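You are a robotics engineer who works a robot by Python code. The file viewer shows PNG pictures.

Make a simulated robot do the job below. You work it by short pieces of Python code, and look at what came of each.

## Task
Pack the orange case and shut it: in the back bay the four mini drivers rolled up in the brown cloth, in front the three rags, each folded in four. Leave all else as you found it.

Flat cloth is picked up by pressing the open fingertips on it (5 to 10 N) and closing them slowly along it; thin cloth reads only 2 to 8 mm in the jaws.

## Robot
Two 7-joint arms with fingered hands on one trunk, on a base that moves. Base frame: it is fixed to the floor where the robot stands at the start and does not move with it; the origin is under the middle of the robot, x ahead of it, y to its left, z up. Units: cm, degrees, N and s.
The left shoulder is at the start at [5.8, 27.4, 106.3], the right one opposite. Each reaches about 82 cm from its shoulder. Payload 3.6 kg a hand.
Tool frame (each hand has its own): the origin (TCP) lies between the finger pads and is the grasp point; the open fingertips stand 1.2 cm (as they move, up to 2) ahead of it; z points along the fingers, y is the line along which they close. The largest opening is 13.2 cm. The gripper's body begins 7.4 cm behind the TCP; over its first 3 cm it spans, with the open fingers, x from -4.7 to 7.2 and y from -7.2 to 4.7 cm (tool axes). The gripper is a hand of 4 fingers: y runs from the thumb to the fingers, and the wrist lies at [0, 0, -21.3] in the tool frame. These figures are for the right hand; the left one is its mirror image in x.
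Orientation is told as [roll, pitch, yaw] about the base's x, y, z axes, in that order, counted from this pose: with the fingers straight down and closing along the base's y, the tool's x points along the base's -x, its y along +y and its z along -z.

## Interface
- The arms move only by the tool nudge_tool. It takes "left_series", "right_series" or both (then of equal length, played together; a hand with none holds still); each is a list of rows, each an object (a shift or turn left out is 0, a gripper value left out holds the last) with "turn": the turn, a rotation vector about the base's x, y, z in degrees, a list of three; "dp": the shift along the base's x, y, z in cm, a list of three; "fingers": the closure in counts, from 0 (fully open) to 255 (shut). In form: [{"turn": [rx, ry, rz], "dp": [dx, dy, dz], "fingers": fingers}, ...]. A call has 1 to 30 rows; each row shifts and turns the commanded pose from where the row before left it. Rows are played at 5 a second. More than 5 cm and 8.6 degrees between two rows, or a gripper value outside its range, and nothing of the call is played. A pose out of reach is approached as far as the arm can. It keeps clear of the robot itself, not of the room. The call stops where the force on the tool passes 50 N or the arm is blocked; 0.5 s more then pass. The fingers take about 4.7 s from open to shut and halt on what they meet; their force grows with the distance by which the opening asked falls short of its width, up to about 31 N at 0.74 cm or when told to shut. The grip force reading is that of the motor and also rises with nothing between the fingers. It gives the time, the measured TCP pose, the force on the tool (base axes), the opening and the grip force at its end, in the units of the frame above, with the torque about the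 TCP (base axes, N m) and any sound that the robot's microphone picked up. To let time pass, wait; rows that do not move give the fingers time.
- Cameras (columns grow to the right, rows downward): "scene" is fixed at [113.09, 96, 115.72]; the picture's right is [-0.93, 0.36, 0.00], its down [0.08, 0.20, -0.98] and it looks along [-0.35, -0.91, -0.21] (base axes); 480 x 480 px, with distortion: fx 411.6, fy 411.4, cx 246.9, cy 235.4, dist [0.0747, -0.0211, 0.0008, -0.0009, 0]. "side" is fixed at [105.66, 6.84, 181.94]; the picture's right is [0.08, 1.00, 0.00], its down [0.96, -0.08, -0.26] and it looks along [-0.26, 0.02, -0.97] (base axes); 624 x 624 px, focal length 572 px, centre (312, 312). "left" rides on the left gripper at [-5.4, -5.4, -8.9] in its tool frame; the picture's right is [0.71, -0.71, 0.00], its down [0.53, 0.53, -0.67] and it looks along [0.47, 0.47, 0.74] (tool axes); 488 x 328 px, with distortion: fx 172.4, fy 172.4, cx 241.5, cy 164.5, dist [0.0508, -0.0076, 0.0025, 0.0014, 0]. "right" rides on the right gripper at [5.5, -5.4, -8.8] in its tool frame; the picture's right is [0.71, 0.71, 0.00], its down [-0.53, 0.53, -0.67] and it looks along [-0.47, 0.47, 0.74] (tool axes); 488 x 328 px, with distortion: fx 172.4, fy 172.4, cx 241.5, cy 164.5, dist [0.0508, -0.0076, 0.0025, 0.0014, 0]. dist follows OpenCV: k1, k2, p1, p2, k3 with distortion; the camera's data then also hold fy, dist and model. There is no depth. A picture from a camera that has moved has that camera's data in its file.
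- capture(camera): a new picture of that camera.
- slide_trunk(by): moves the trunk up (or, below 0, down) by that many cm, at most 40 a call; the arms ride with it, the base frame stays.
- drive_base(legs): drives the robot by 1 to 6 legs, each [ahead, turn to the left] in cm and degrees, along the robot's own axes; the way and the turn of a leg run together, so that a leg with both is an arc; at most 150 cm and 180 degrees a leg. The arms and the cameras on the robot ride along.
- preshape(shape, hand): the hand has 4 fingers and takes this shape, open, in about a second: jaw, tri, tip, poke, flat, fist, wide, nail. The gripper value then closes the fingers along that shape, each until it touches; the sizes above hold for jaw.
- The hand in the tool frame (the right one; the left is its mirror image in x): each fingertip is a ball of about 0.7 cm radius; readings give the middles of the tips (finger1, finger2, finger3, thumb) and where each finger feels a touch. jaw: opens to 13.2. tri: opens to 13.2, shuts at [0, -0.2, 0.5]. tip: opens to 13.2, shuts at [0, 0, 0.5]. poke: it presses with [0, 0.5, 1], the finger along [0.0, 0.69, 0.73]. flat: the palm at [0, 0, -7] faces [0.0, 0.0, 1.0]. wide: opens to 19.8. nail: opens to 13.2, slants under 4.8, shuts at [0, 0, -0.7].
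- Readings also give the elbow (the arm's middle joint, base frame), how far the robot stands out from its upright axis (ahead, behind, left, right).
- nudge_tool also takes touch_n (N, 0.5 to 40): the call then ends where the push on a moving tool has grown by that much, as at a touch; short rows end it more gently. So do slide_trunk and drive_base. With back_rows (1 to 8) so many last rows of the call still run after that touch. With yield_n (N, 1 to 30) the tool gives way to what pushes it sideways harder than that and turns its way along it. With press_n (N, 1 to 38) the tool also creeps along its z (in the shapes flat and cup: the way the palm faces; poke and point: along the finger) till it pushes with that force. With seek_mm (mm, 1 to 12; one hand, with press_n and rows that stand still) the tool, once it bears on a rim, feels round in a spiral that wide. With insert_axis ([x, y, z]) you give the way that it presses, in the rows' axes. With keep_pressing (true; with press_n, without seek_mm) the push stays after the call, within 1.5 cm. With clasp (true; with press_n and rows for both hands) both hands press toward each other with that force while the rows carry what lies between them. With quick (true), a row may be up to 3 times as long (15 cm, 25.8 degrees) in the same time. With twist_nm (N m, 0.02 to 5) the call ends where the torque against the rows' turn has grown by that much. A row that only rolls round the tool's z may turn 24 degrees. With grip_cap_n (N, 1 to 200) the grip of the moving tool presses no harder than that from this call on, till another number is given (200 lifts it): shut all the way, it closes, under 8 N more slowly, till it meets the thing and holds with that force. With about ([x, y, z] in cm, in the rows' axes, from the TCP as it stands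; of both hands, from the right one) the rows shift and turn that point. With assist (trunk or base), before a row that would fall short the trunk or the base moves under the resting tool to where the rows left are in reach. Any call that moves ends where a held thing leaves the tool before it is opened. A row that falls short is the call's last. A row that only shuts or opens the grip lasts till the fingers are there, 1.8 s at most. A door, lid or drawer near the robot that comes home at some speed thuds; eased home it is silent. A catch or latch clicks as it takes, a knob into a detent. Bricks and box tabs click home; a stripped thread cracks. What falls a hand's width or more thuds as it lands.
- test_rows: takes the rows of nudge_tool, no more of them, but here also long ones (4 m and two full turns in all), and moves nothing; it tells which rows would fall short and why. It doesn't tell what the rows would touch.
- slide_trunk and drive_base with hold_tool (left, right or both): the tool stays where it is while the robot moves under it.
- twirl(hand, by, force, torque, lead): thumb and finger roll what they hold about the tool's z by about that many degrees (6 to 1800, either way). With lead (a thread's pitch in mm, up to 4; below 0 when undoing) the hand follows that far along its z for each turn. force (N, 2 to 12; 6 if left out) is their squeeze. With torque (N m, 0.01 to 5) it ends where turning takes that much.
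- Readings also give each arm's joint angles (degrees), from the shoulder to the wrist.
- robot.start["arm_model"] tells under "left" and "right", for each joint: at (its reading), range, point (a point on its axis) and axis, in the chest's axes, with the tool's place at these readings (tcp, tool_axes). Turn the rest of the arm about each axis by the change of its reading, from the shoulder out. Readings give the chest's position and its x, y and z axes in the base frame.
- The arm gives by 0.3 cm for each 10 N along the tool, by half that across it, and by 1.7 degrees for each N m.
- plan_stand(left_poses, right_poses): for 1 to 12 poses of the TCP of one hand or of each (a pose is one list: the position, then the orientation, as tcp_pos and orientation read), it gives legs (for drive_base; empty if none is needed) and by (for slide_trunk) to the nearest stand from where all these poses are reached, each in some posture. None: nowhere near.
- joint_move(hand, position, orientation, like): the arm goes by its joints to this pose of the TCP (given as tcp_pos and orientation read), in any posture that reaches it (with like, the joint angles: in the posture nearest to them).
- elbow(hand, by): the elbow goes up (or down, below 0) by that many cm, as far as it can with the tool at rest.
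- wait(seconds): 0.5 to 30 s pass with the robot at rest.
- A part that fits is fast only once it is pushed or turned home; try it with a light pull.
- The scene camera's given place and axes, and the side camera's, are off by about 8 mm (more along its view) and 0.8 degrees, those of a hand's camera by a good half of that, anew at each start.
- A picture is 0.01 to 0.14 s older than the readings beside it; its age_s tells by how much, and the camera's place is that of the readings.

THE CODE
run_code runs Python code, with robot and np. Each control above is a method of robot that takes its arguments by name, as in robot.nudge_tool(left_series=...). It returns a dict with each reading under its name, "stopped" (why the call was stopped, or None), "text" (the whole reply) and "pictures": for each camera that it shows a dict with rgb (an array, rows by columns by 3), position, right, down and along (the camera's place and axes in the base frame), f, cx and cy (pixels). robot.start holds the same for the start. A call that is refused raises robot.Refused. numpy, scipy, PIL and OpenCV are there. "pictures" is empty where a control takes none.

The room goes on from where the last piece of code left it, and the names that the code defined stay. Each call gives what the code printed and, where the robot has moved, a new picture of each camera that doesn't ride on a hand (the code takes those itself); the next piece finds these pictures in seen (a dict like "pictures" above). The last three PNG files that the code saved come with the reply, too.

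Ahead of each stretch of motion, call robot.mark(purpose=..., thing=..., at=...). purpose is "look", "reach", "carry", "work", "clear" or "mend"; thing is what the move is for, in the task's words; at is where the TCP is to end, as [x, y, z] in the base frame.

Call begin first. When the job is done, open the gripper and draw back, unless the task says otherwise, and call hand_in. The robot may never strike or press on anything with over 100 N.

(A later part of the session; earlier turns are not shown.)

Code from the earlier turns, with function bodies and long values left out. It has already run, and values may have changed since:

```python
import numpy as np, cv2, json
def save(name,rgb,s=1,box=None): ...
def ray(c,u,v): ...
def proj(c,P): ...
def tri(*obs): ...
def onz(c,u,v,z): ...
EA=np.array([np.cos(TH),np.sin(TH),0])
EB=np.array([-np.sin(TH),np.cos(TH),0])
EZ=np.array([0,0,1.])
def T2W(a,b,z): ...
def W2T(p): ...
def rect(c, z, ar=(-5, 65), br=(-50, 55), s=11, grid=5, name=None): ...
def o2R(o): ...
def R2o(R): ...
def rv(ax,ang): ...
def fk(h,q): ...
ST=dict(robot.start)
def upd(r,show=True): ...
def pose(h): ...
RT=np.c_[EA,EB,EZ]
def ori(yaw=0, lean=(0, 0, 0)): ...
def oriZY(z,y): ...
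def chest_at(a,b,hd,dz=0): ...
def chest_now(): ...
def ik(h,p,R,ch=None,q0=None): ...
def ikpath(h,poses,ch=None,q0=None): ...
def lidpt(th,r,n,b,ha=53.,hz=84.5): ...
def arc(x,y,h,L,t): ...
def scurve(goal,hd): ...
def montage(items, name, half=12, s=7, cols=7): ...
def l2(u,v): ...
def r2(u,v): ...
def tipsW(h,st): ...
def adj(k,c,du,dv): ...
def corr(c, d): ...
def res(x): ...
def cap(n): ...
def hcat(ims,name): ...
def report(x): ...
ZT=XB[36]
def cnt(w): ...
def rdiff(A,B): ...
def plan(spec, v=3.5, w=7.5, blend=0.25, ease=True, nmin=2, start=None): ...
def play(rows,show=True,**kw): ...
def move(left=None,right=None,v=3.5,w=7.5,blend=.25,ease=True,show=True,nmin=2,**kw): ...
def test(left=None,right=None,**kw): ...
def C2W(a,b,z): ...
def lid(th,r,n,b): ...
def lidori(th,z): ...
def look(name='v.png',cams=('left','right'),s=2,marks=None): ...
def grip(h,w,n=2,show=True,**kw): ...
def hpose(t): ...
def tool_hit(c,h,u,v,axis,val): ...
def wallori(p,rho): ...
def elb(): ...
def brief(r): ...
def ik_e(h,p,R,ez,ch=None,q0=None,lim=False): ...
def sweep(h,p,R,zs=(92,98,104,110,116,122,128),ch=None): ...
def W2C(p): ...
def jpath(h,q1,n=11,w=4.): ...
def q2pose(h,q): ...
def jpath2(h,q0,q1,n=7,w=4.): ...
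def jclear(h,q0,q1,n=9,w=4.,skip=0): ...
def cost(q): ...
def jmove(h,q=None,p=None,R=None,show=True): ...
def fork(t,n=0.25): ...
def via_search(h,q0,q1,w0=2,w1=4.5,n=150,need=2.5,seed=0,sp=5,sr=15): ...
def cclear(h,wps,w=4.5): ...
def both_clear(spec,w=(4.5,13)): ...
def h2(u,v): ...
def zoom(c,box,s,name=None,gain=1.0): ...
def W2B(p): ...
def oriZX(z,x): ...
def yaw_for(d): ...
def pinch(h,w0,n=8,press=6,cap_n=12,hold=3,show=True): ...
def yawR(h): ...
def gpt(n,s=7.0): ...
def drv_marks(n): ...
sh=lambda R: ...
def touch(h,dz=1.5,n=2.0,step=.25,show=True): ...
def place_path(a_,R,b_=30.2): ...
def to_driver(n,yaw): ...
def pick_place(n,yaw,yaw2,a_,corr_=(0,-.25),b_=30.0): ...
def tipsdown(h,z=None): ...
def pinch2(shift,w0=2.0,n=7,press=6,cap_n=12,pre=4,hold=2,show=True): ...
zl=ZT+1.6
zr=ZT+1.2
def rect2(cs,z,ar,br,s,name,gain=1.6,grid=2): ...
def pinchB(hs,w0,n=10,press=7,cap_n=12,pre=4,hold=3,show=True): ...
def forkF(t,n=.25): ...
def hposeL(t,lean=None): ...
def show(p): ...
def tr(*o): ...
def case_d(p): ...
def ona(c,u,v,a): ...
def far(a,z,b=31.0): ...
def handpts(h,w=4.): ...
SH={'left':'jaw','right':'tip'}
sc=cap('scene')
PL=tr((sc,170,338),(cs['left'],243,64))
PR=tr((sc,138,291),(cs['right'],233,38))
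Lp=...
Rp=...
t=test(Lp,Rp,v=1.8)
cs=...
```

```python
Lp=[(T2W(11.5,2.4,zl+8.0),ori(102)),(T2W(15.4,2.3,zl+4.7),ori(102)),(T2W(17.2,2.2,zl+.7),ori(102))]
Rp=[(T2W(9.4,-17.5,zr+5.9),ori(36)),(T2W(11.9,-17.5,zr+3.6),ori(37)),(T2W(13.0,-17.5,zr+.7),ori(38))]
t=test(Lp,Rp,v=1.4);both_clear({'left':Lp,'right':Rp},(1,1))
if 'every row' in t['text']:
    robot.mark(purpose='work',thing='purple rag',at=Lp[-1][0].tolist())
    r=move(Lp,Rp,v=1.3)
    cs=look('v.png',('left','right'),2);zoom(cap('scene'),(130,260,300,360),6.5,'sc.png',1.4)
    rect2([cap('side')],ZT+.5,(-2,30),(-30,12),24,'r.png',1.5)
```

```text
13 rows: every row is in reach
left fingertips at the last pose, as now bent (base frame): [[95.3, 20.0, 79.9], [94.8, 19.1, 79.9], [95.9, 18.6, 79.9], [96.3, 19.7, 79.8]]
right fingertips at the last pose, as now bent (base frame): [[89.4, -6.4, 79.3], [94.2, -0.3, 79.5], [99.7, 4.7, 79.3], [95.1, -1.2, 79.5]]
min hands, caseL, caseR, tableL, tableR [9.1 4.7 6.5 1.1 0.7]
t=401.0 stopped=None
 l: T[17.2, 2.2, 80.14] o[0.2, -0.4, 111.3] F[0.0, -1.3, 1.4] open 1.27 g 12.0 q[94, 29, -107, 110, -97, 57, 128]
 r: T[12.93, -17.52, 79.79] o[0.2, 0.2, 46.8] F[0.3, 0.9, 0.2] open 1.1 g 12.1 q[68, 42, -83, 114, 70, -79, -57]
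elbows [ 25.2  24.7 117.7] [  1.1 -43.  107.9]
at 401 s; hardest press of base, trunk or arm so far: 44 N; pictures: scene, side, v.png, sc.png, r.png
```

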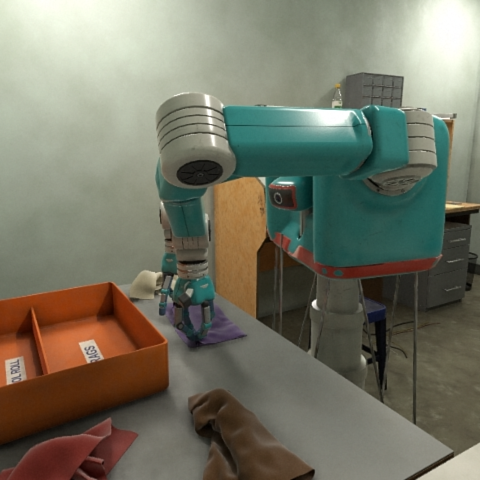

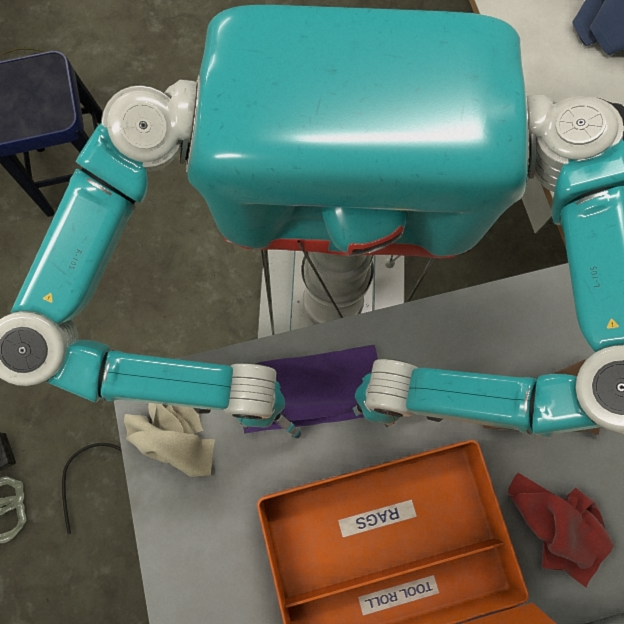

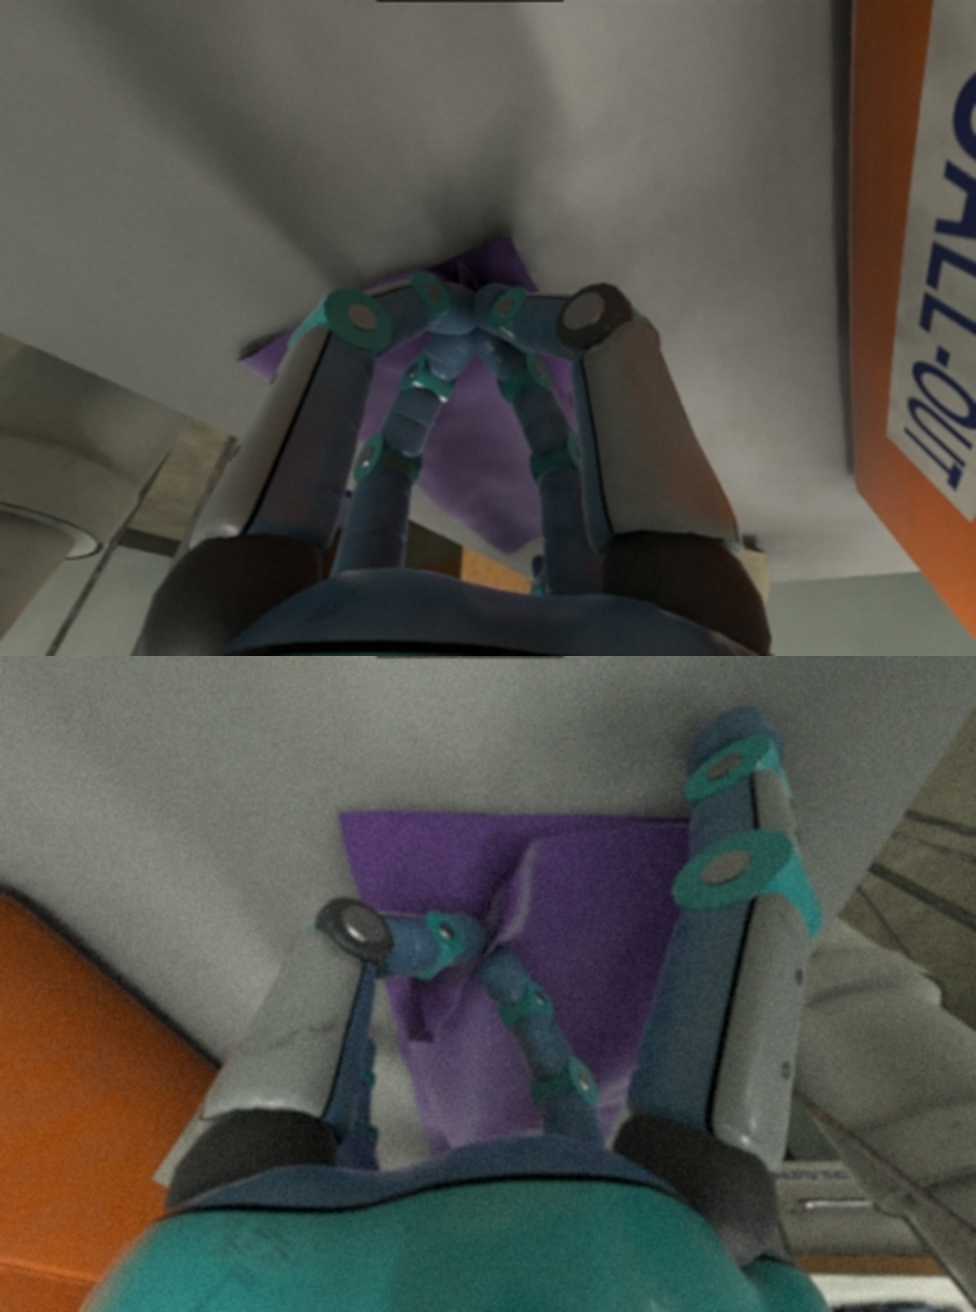

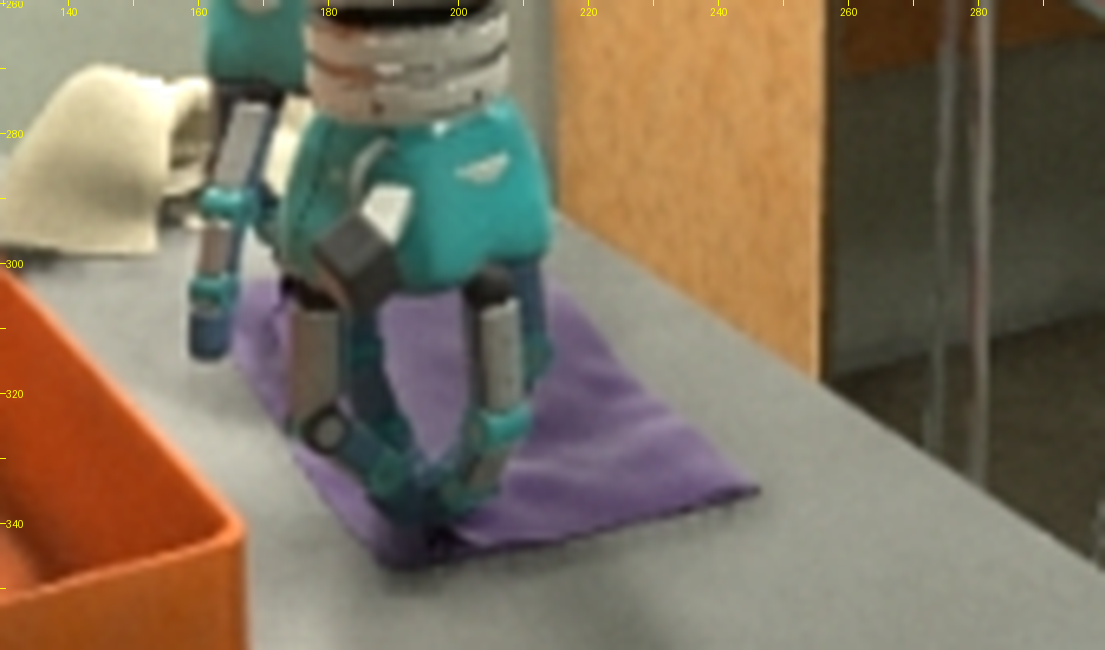

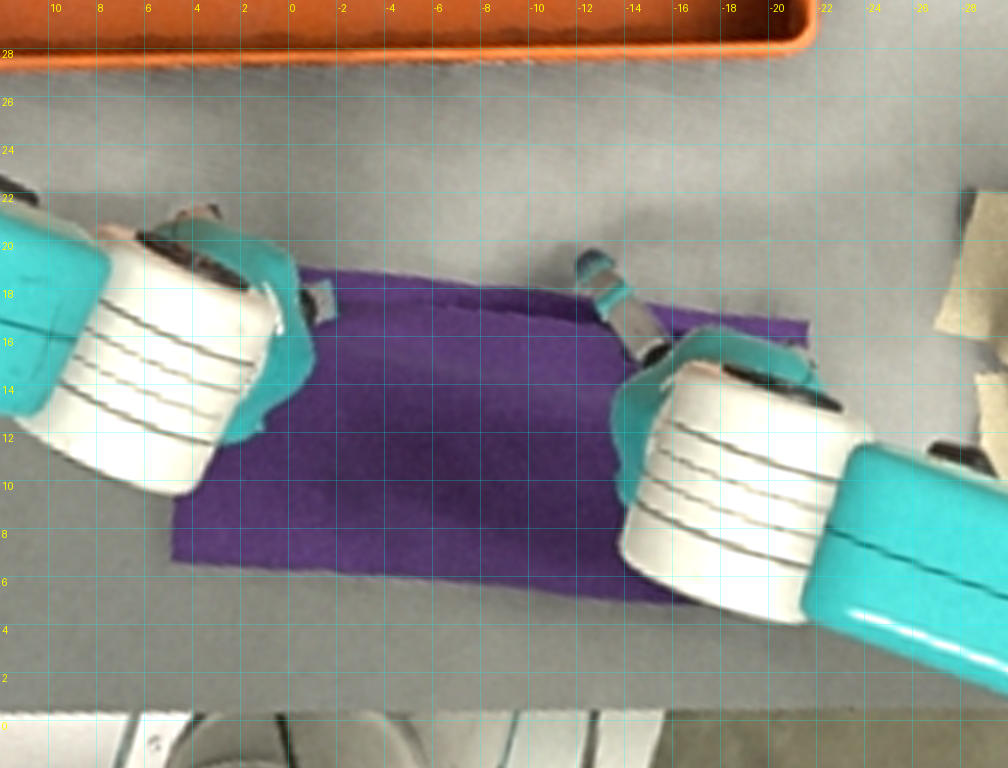

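```python
robot.mark(purpose='clear',thing='purple rag',at=T2W(17.5,5,zl+5).tolist())
dl=(.15*EA+.05*EB).tolist();dr=(.25*EA-.2*EB-.1*EZ).tolist()
r=upd(robot.nudge_tool(left_series=[{'fingers':cnt(2.6)},{'dp':dl},{'dp':dl},{'dp':dl},{'dp':[0,0,0]}],right_series=[{'fingers':cnt(4.0)},{'dp':dr},{'dp':dr},{'dp':dr},{'dp':dr}]))
Lp=[(T2W(17.8,2.6,zl+3),ori(100)),(T2W(17.5,7.0,zl+6),ori(70))]
Rp=[(T2W(14.0,-18.4,zr+3),ori(36)),(T2W(10,-17,zr+6.5),ori(5))]
r=move(Lp,Rp,v=2.2)
cs=look('v.png',('left','right'),2);zoom(cap('scene'),(130,260,300,360),6.5,'sc.png',1.4)
rect2([cap('side'),cs['right']],ZT+.5,(0,22),(-28,10),26,'r.png',1.9)
```

```text
t=403.3 stopped=None
 l: T[17.61, 2.38, 80.12] o[0.2, -0.4, 111.4] F[0.1, -0.3, 0.6] open 2.58 g 0.0 q[93, 29, -107, 109, -96, 57, 128]
 r: T[13.95, -18.31, 79.35] o[0.2, 0.3, 46.8] F[0.1, 0.0, 0.3] open 3.91 g 0.2 q[68, 42, -83, 112, 71, -78, -60]
elbows [ 25.3  25.  117.7] [  1.  -43.2 107.9]
t=405.4 stopped=None
 l: T[17.48, 6.97, 85.4] o[0.2, 0.4, 79.1] F[0.6, -0.2, 0.5] open 2.58 g 0.1 q[99, 40, -108, 122, -94, 56, 96]
 r: T[10.03, -17.01, 85.62] o[-0.1, -0.4, 14.4] F[0.4, -0.1, 0.1] open 3.91 g 0.1 q[70, 46, -76, 125, 74, -86, -18]
elbows [ 25.3  30.  122.8] [  0.5 -44.2 110. ]
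at 405 s; hardest press of base, trunk or arm so far: 44 N; pictures: scene, side, v.png, sc.png, r.png
```

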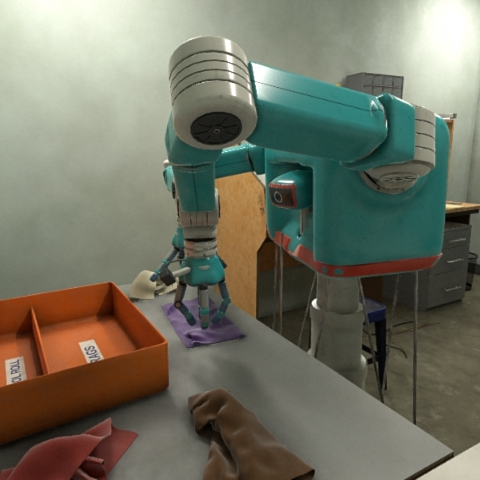

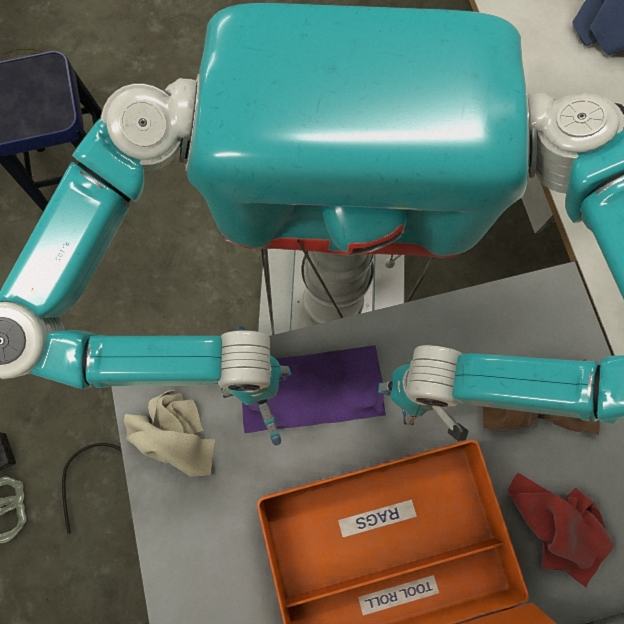

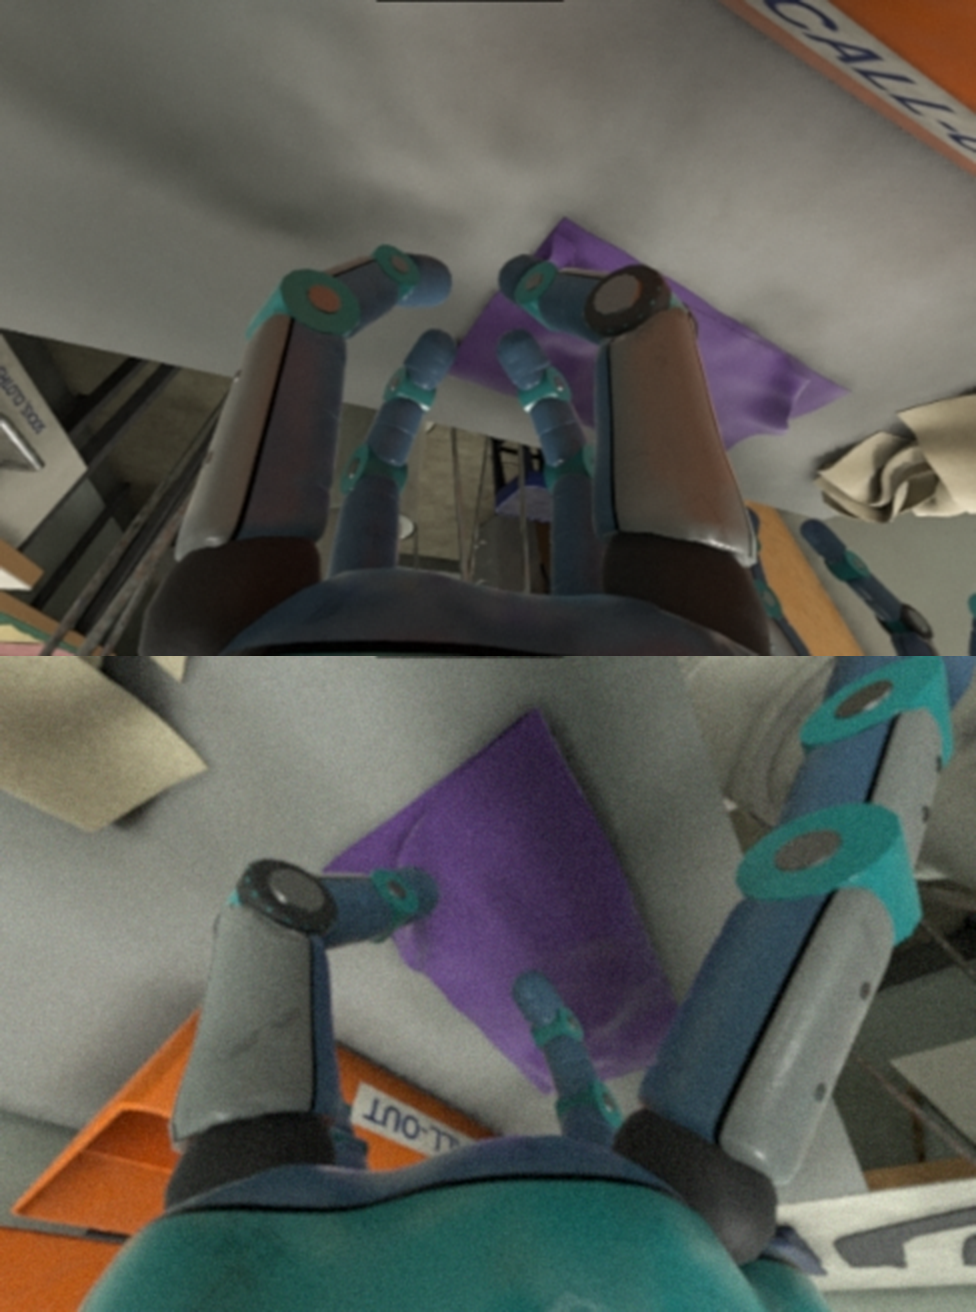

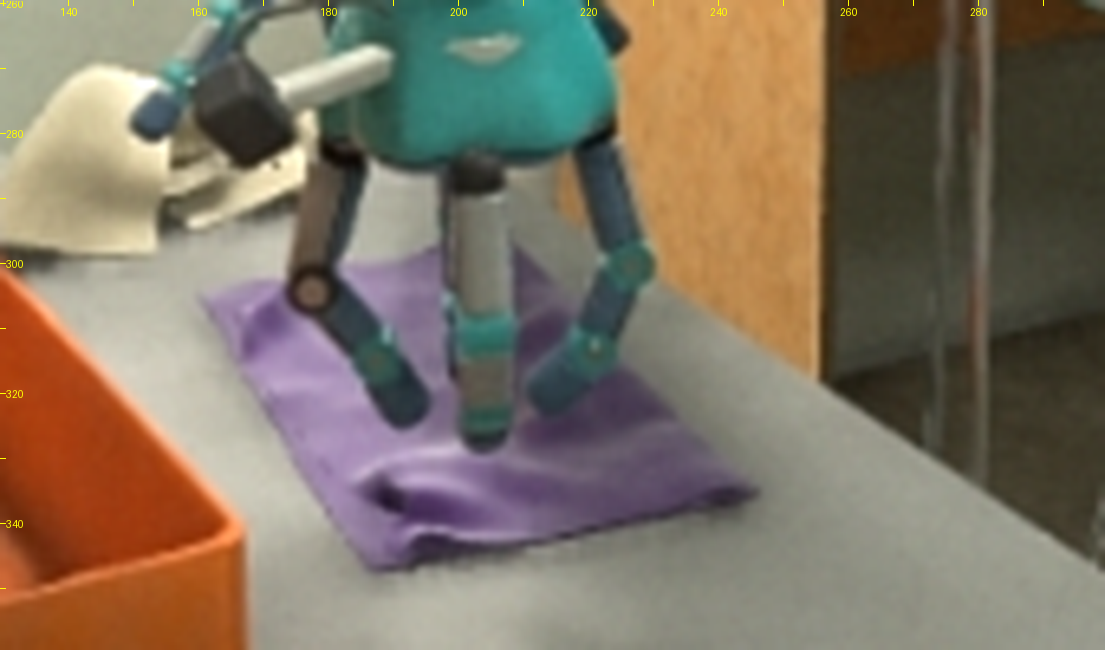

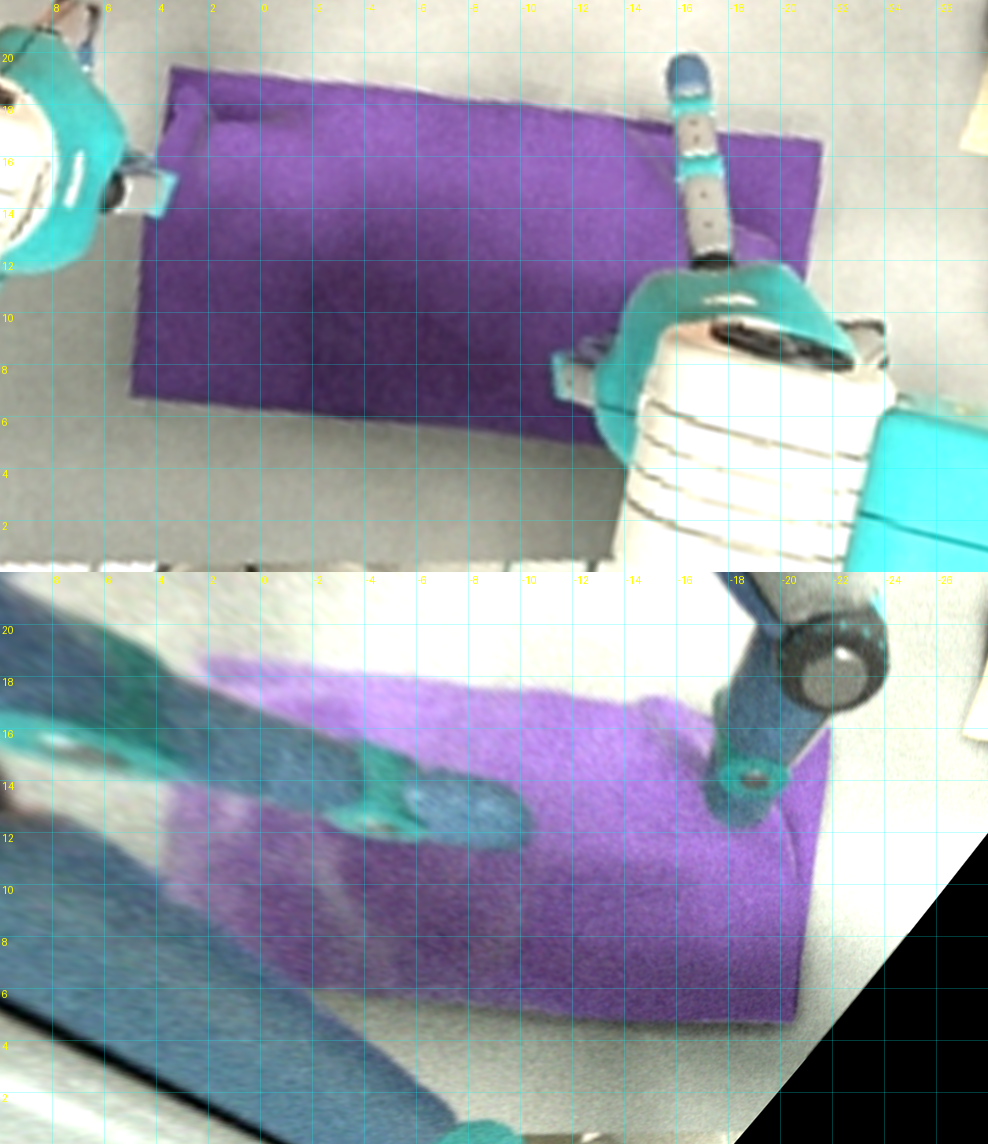

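```python
robot.mark(purpose='reach',thing='purple rag',at=T2W(7.0,-7.95,zr).tolist())
r=upd(robot.preshape(shape='jaw',hand='right'),False);SH['right']='jaw'
Rp=[(T2W(8,-11,zr+5),ori(-30),2.1),(T2W(7.0,-7.95,zr+2.2),ori(-50.5))]
Lp=[(T2W(17.3,6,zl+5.6),ori(52),2.1),(T2W(17,4.5,zl+5),ori(40))]
t=test(Lp,Rp);both_clear({'left':Lp,'right':Rp},(2.1,6))
r=move(Lp,Rp,v=1.0,w=4,nmin=17)
cs=look('v.png',('left','right'),2,tipsdown('right',ZT+.5))
rect2([cs['right']],ZT+.5,(1,15),(-17,1),50,'r.png',1.9,1)
print([W2T(p).round(1) for p in tipsW('right',ST)])
```

```text
10 rows: every row is in reach
left fingertips at the last pose, as now bent (base frame): [[96.4, 23.2, 83.9], [93.6, 23.0, 83.9], [93.8, 20.1, 83.9], [96.6, 20.3, 83.8]]
right fingertips at the last pose, as now bent (base frame): [[81.6, 12.6, 80.7], [91.9, 13.1, 80.6], [92.7, 2.9, 80.7], [82.4, 2.3, 80.6]]
min hands, caseL, caseR, tableL, tableR [ 5.3  5.6 12.5  5.4  2.2]
t=410.1 stopped=None
 l: T[16.96, 4.52, 84.46] o[-0.2, -0.1, 48.9] F[0.1, 0.0, 0.7] open 2.02 g 0.0 q[100, 35, -108, 118, -94, 56, 67]
 r: T[6.97, -7.96, 81.28] o[-0.2, 0.1, -41.6] F[0.4, -0.1, 0.2] open 2.14 g 0.1 q[61, 27, -77, 121, 63, -94, 48]
elbows [ 25.2  27.  122.2] [  3.  -36.6 102. ]
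[array([ 5.8, -6.6, 80.8]), array([ 8.3, -6.9, 80.8]), array([ 8.1, -9.2, 80.8]), array([ 5.7, -9. , 80.8])]
at 410 s; hardest press of base, trunk or arm so far: 44 N; pictures: scene, side, v.png, r.png
```

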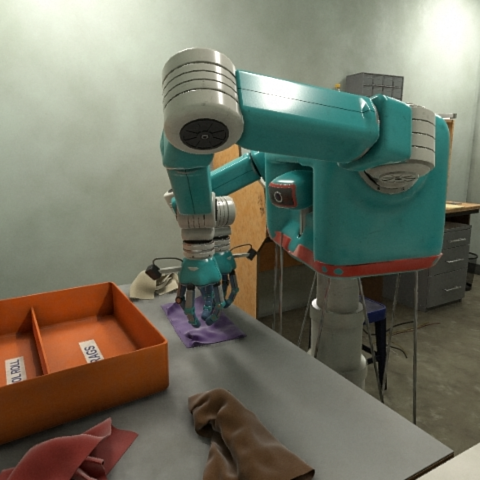

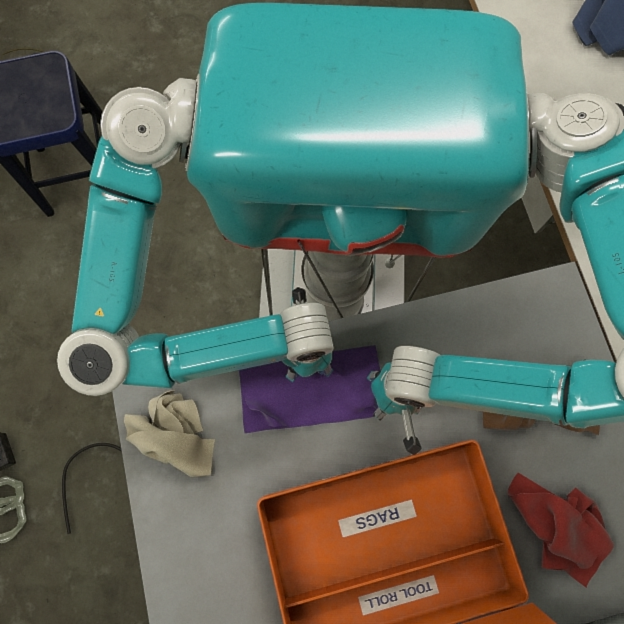

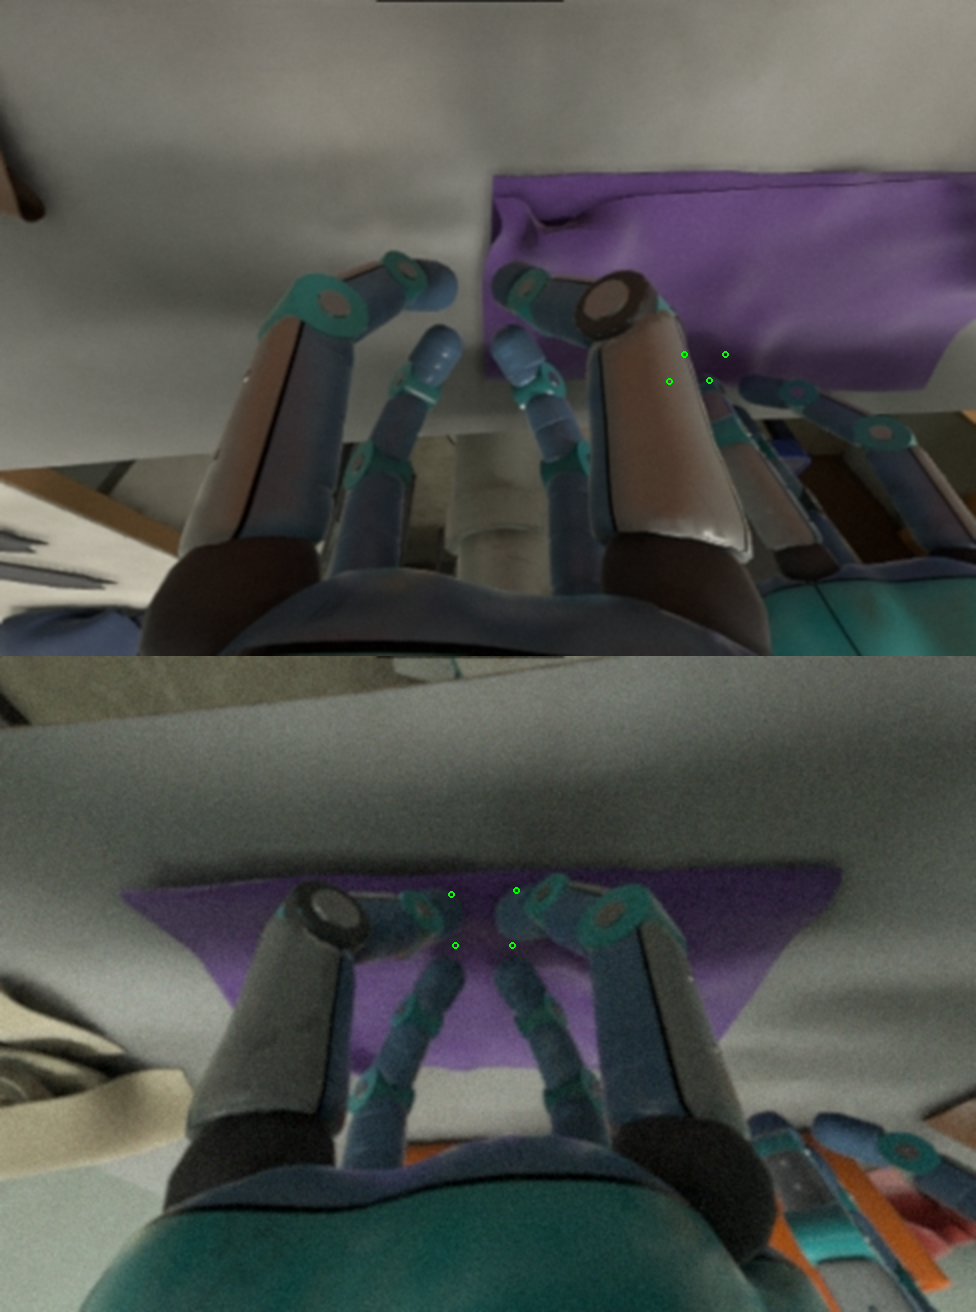

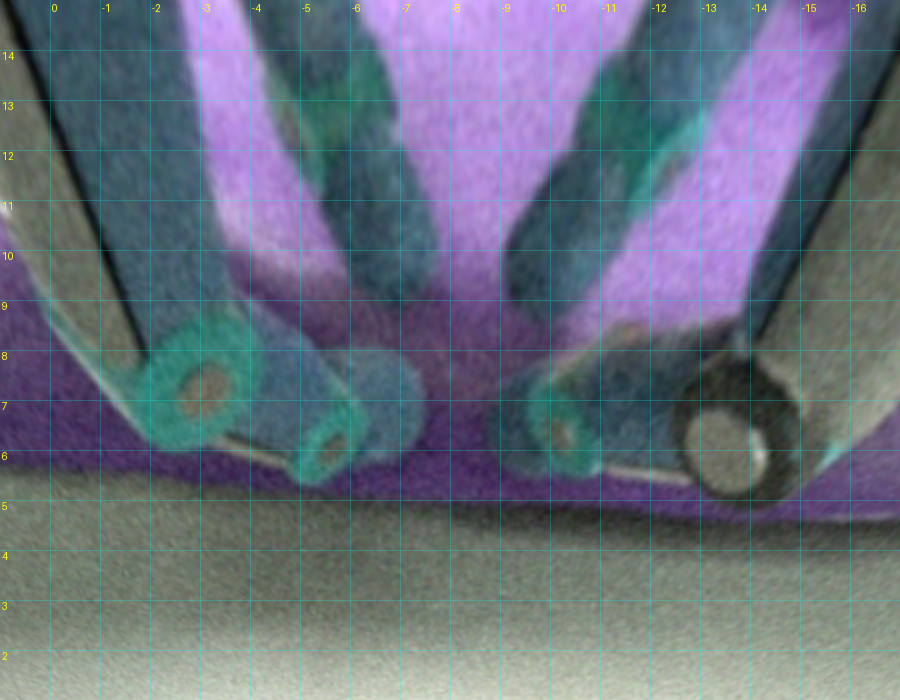

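```python
r=move(right=[(T2W(6.7,-7.95,zr+.8),ori(-50.5))],v=.8)
touch('right',1.5,2.0)
r=pinch('right',2.1,n=8,press=7,cap_n=12,hold=3)
def leanv(d,deg):
    # lean the wrist toward table direction d=(a,b) by deg
    d=np.array(d,float);d/=np.linalg.norm(d);return (-d[1]*deg,d[0]*deg,0)
print((RT.T@ori(0,leanv((1,0),20))[:,2]).round(2))
PLc=T2W(16.2,-8.85,zl+.3)
for d,deg in(((-1,0),22),((-1,-.6),25),((-1,-1),30)):
    Rp=[(T2W(7.0,-8.0,zr+.9),ori(-50.5,leanv(d,deg)))]*2;Lp=[(T2W(16.8,0,zl+4),ori(40)),(PLc,ori(39.5))]
    t=test(Lp,Rp);both_clear({'left':Lp,'right':Rp},(2.1,1))
```

```text
t=411.1 stopped=None
 l: T[16.96, 4.39, 84.43] o[-0.2, -0.1, 48.9] F[0.1, 0.1, 0.6] open 2.02 g 0.0 q[100, 35, -108, 118, -94, 56, 67]
 r: T[6.7, -7.9, 79.85] o[-0.2, 0.1, -41.5] F[0.3, 0.0, 0.1] open 2.14 g 0.0 q[60, 26, -79, 120, 61, -93, 48]
elbows [ 25.2  26.8 122.2] [  2.6 -36.6 101.3]
t=412.7 stopped=stopped in row 5 (right hand): the force on the tool changed by as much as was asked; the commanded pose now lies on the row's line, as far along as the tool got
 l: T[16.95, 4.39, 84.44] o[-0.2, -0.1, 48.9] F[0.1, 0.1, 0.9] open 2.02 g 0.1 q[100, 35, -108, 118, -94, 56, 67]
 r: T[6.71, -7.91, 79.09] o[0.1, 0.2, -41.5] F[0.4, -0.2, 1.2] open 2.14 g 0.1 q[59, 26, -79, 120, 60, -92, 47]
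  stopped in row 5 (right hand): the force on the tool changed by as much as was asked; the commanded pose now lies on the row's line, as far along as the tool got
elbows [ 25.2  26.8 122.2] [  2.4 -36.5 100.9]
t=416.5 stopped=None
 l: T[16.93, 4.41, 84.44] o[-0.2, -0.1, 48.9] F[0.0, 0.1, 0.9] open 2.02 g 0.1 q[100, 35, -108, 118, -94, 56, 67]
 r: T[6.74, -7.88, 78.78] o[0.2, 0.2, -41.5] F[-0.8, -0.6, 6.4] open 1.03 g 12.0 q[59, 26, -80, 119, 59, -92, 47]
  left_mean force: [0.05, 0.12, 0.79]
  right_mean force: [0.01, -0.53, 6.03]
elbows [ 25.2  26.8 122.2] [  2.3 -36.5 100.8]
[-0.34 -0.   -0.94]
8 rows: every row is in reach
left fingertips at the last pose, as now bent (base frame): [[97.5, 9.6, 79.3], [95.1, 9.4, 79.3], [95.3, 7.0, 79.3], [97.7, 7.2, 79.3]]
right fingertips at the last pose, as now bent (base frame): [[86.8, 8.1, 79.3], [87.6, 8.1, 79.7], [87.7, 7.3, 79.6], [86.9, 7.2, 79.3]]
min hands, caseL, caseR, tableL, tableR [ 3.4  2.6 16.4  0.7 -0.2]
9 rows: every row is in reach
left fingertips at the last pose, as now bent (base frame): [[97.5, 9.6, 79.2], [95.1, 9.4, 79.2], [95.3, 7.0, 79.2], [97.7, 7.2, 79.2]]
right fingertips at the last pose, as now bent (base frame): [[86.7, 8.2, 79.4], [87.6, 8.2, 79.7], [87.7, 7.3, 79.5], [86.9, 7.3, 79.2]]
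min hands, caseL, caseR, tableL, tableR [ 3.2  2.6 16.3  0.7 -0.2]
9 rows: every row is in reach
left fingertips at the last pose, as now bent (base frame): [[97.5, 9.6, 79.3], [95.1, 9.4, 79.3], [95.3, 7.0, 79.3], [97.7, 7.2, 79.3]]
right fingertips at the last pose, as now bent (base frame): [[86.7, 8.2, 79.5], [87.6, 8.1, 79.8], [87.7, 7.4, 79.5], [86.9, 7.4, 79.2]]
min hands, caseL, caseR, tableL, tableR [ 3.2  2.6 16.3  0.7 -0.3]
at 416 s; hardest press of base, trunk or arm so far: 44 N; pictures: scene, side
```

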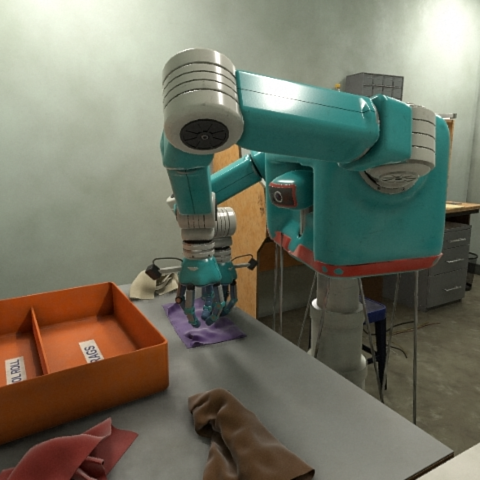

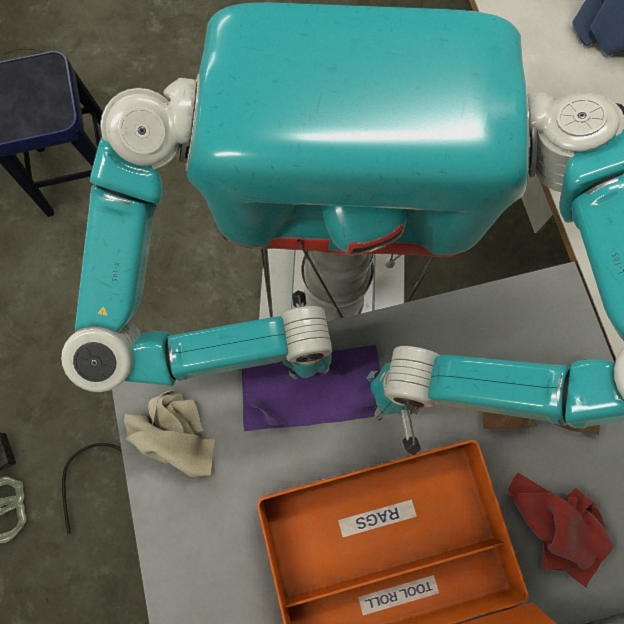

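```python
robot.mark(purpose='reach',thing='purple rag',at=PLc.tolist())
Rl=ori(-50.5,leanv((-1,-.3),17))
Rp=[(T2W(6.8,-7.9,zr+.8),Rl)]*2;Lp=[(T2W(16.6,-2,zl+4.2),ori(40)),(T2W(16.0,-8.85,zl+2.2),ori(39.5))]
both_clear({'left':Lp,'right':Rp},(2.1,1))
r=move(Lp,Rp,v=2.0,w=5)
cs=look('v.png',('left','right'),2,tipsdown('left',ZT+.9))
rect2([cs['left']],ZT+.9,(9,23),(-18,0),50,'r.png',1.6,1)
print([W2T(p).round(1) for p in tipsW('left',ST)])
```

```text
min hands, caseL, caseR, tableL, tableR [ 2.7  4.1 16.4  2.6 -0.2]
t=417.6 stopped=stopped in row 5 (right hand): the held thing left the tool; the commanded pose is now the measured one
 l: T[16.59, -1.88, 83.61] o[-0.1, -0.1, 48.9] F[0.6, -0.1, 0.9] open 2.02 g 0.0 q[98, 24, -104, 106, -90, 58, 65]
 r: T[6.73, -7.96, 79.55] o[14.4, -5.9, -42.1] F[0.2, 0.0, -0.1] open 0.09 g 0.0 q[56, 30, -84, 131, 40, -90, 54]
  stopped in row 5 (right hand): the held thing left the tool; the commanded pose is now the measured one
elbows [ 24.3  21.5 120.2] [  0.5 -38.5 100.1]
[array([17.9, -0.8, 83.1]), array([15.5, -0.6, 83.1]), array([15.3, -3. , 83.1]), array([17.7, -3.2, 83.1])]
at 418 s; hardest press of base, trunk or arm so far: 44 N; pictures: scene, side, v.png, r.png
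```

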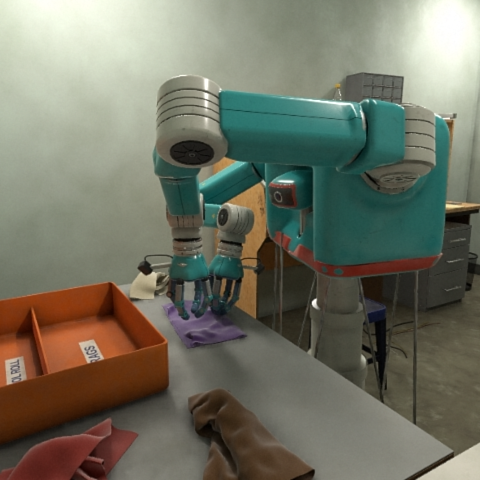

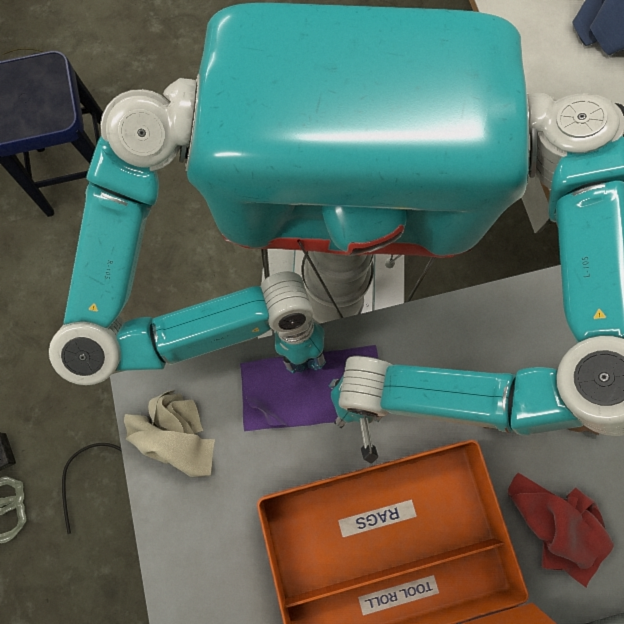

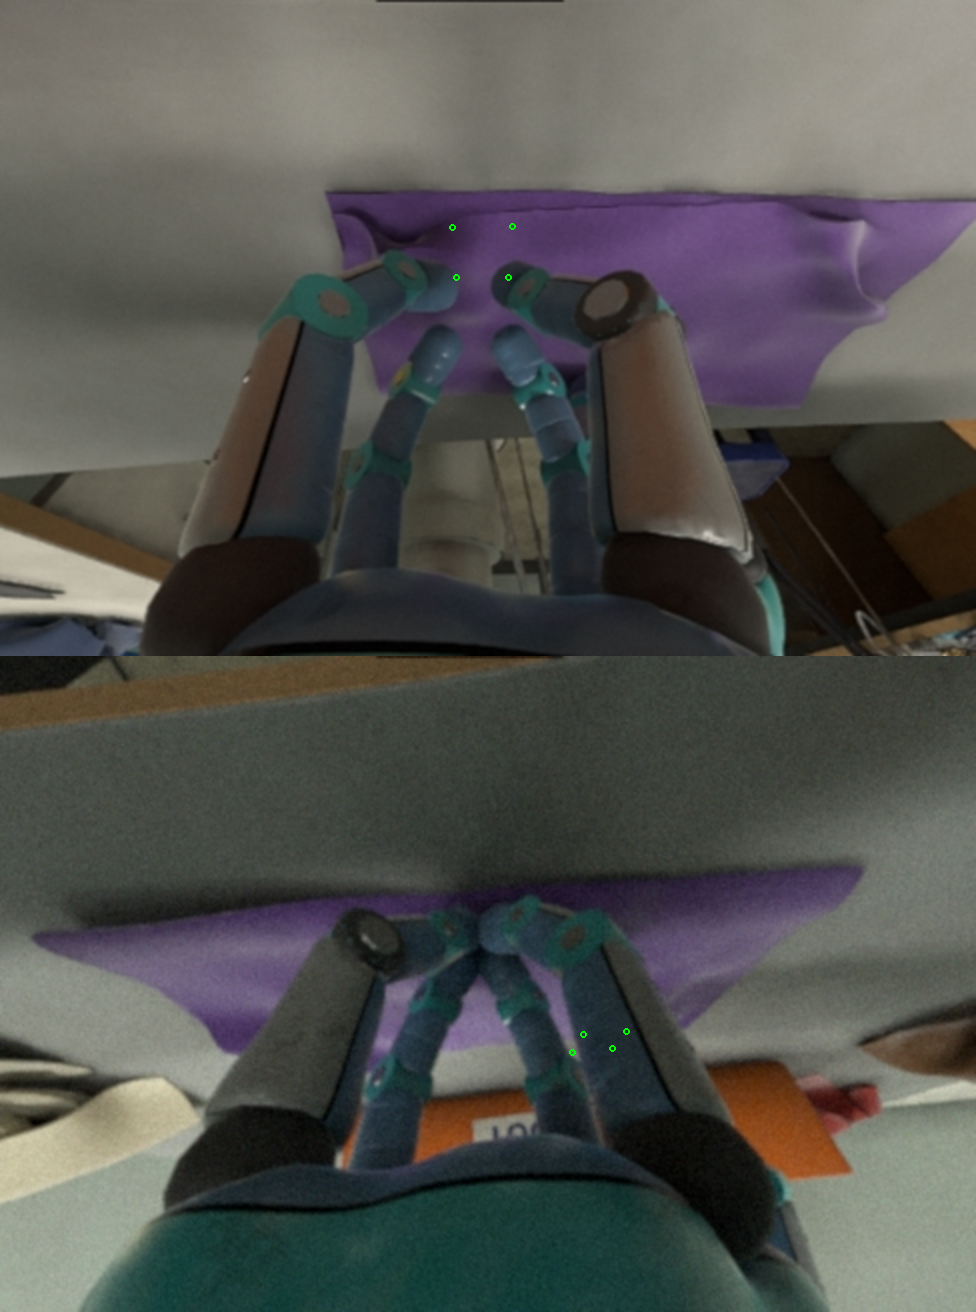

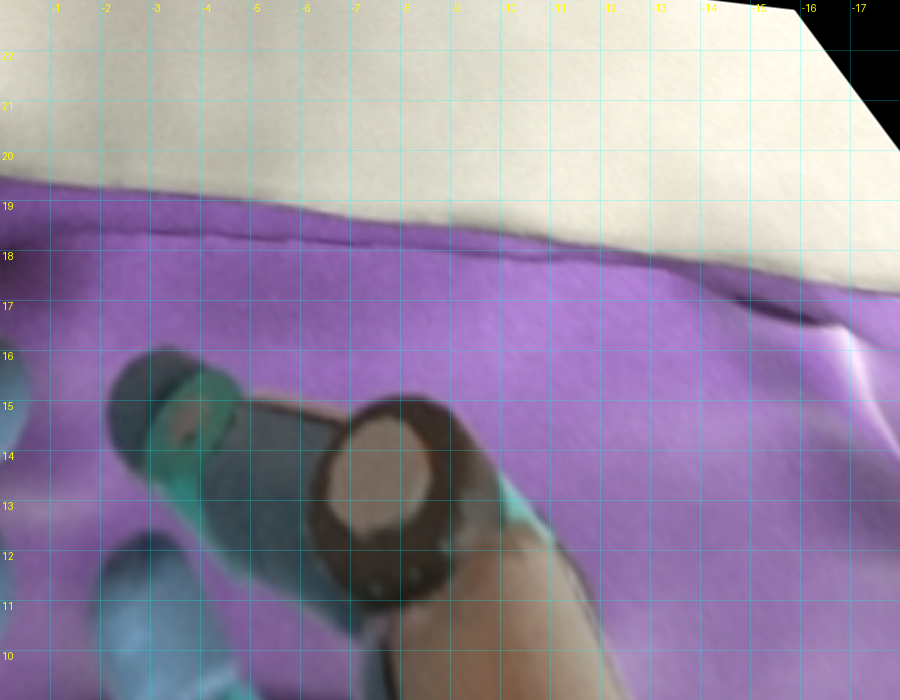

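```python
def pinchS(h,w0,shift,n=12,press=8,cap_n=12,pre=2,hold=3,show=True):
    d=RT@np.array([shift[0],shift[1],0.])
    rows=[{'dp':[0,0,0]}]*pre+[{'dp':(d/(n-2)).tolist() if k<n-2 else [0,0,0],'fingers':cnt(w0*(1-(k+1)/n))} for k in range(n)]+[{'dp':[0,0,0]}]*hold
    return upd(robot.nudge_tool(**{h+'_series':rows},press_n=press,grip_cap_n=cap_n),show)
robot.mark(purpose='mend',thing='purple rag',at=T2W(6.15,-7.85,zr).tolist())
Rp=[(T2W(6.15,-7.85,zr+1.0),ori(-50.5),4.6)];Lp=[(T2W(17.2,0.5,zl+4.4),ori(40,leanv((0,1),4)),4.6)]
both_clear({'left':Lp,'right':Rp},(4.6,4.6))
r=move(Lp,Rp,v=1,w=3,nmin=9)
touch('right',1.5,2.0)
print([W2T(p).round(1) for p in tipsW('right',ST)])
c0=cap('right')
r=pinchS('right',4.6,(1.4,-.13))
print([W2T(p).round(1) for p in tipsW('right',ST)])
cs=look('v.png',('left','right'),2);zoom(c0,(0,0,488,328),2,'z.png',1.3)
```

```text
min hands, caseL, caseR, tableL, tableR [ 3.6  5.4 16.9  4.6 -0.1]
t=420.0 stopped=None
 l: T[17.17, 0.51, 83.86] o[-2.8, 2.6, 48.9] F[0.3, -0.2, 0.5] open 4.58 g 0.0 q[98, 31, -105, 112, -94, 54, 67]
 r: T[6.1, -7.86, 80.08] o[0.2, -0.3, -41.4] F[0.4, -0.1, 0.0] open 4.67 g 0.0 q[60, 26, -79, 122, 60, -94, 49]
elbows [ 25.1  25.1 120.7] [  2.4 -36.6 101.1]
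t=421.8 stopped=stopped in row 6 (right hand): the force on the tool changed by as much as was asked; the commanded pose now lies on the row's line, as far along as the tool got
 l: T[17.15, 0.5, 83.87] o[-2.8, 2.6, 48.9] F[0.5, -0.3, 0.6] open 4.58 g 0.0 q[98, 31, -105, 112, -94, 54, 67]
 r: T[6.16, -7.8, 79.11] o[0.2, -0.3, -41.4] F[0.3, -0.1, 1.5] open 4.6 g 0.0 q[59, 26, -80, 121, 59, -93, 48]
  stopped in row 6 (right hand): the force on the tool changed by as much as was asked; the commanded pose now lies on the row's line, as far along as the tool got
elbows [ 25.1  25.1 120.7] [  2.2 -36.5 100.7]
[array([ 4.3, -5.5, 78.6]), array([ 8.5, -5.9, 78.7]), array([  8.1, -10.1,  78.6]), array([ 3.9, -9.7, 78.6])]
t=425.3 stopped=None
 l: T[17.13, 0.52, 83.88] o[-2.8, 2.6, 48.9] F[0.5, -0.1, 0.6] open 4.58 g 0.1 q[98, 31, -105, 112, -94, 54, 67]
 r: T[7.51, -7.89, 78.8] o[0.3, -0.4, -41.4] F[-1.6, -0.7, 8.5] open 2.21 g 12.1 q[59, 26, -79, 118, 59, -92, 46]
  left_mean force: [0.48, -0.23, 0.66]
  right_mean force: [-1.63, -0.41, 8.6]
elbows [ 25.1  25.1 120.7] [  2.4 -36.3 100.9]
[array([ 6.9, -7.1, 78.6]), array([ 8.4, -7.2, 78.6]), array([ 8. , -8.5, 78.7]), array([ 6.4, -8.7, 78.5])]
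at 425 s; hardest press of base, trunk or arm so far: 44 N; pictures: scene, side, v.png, z.png
```

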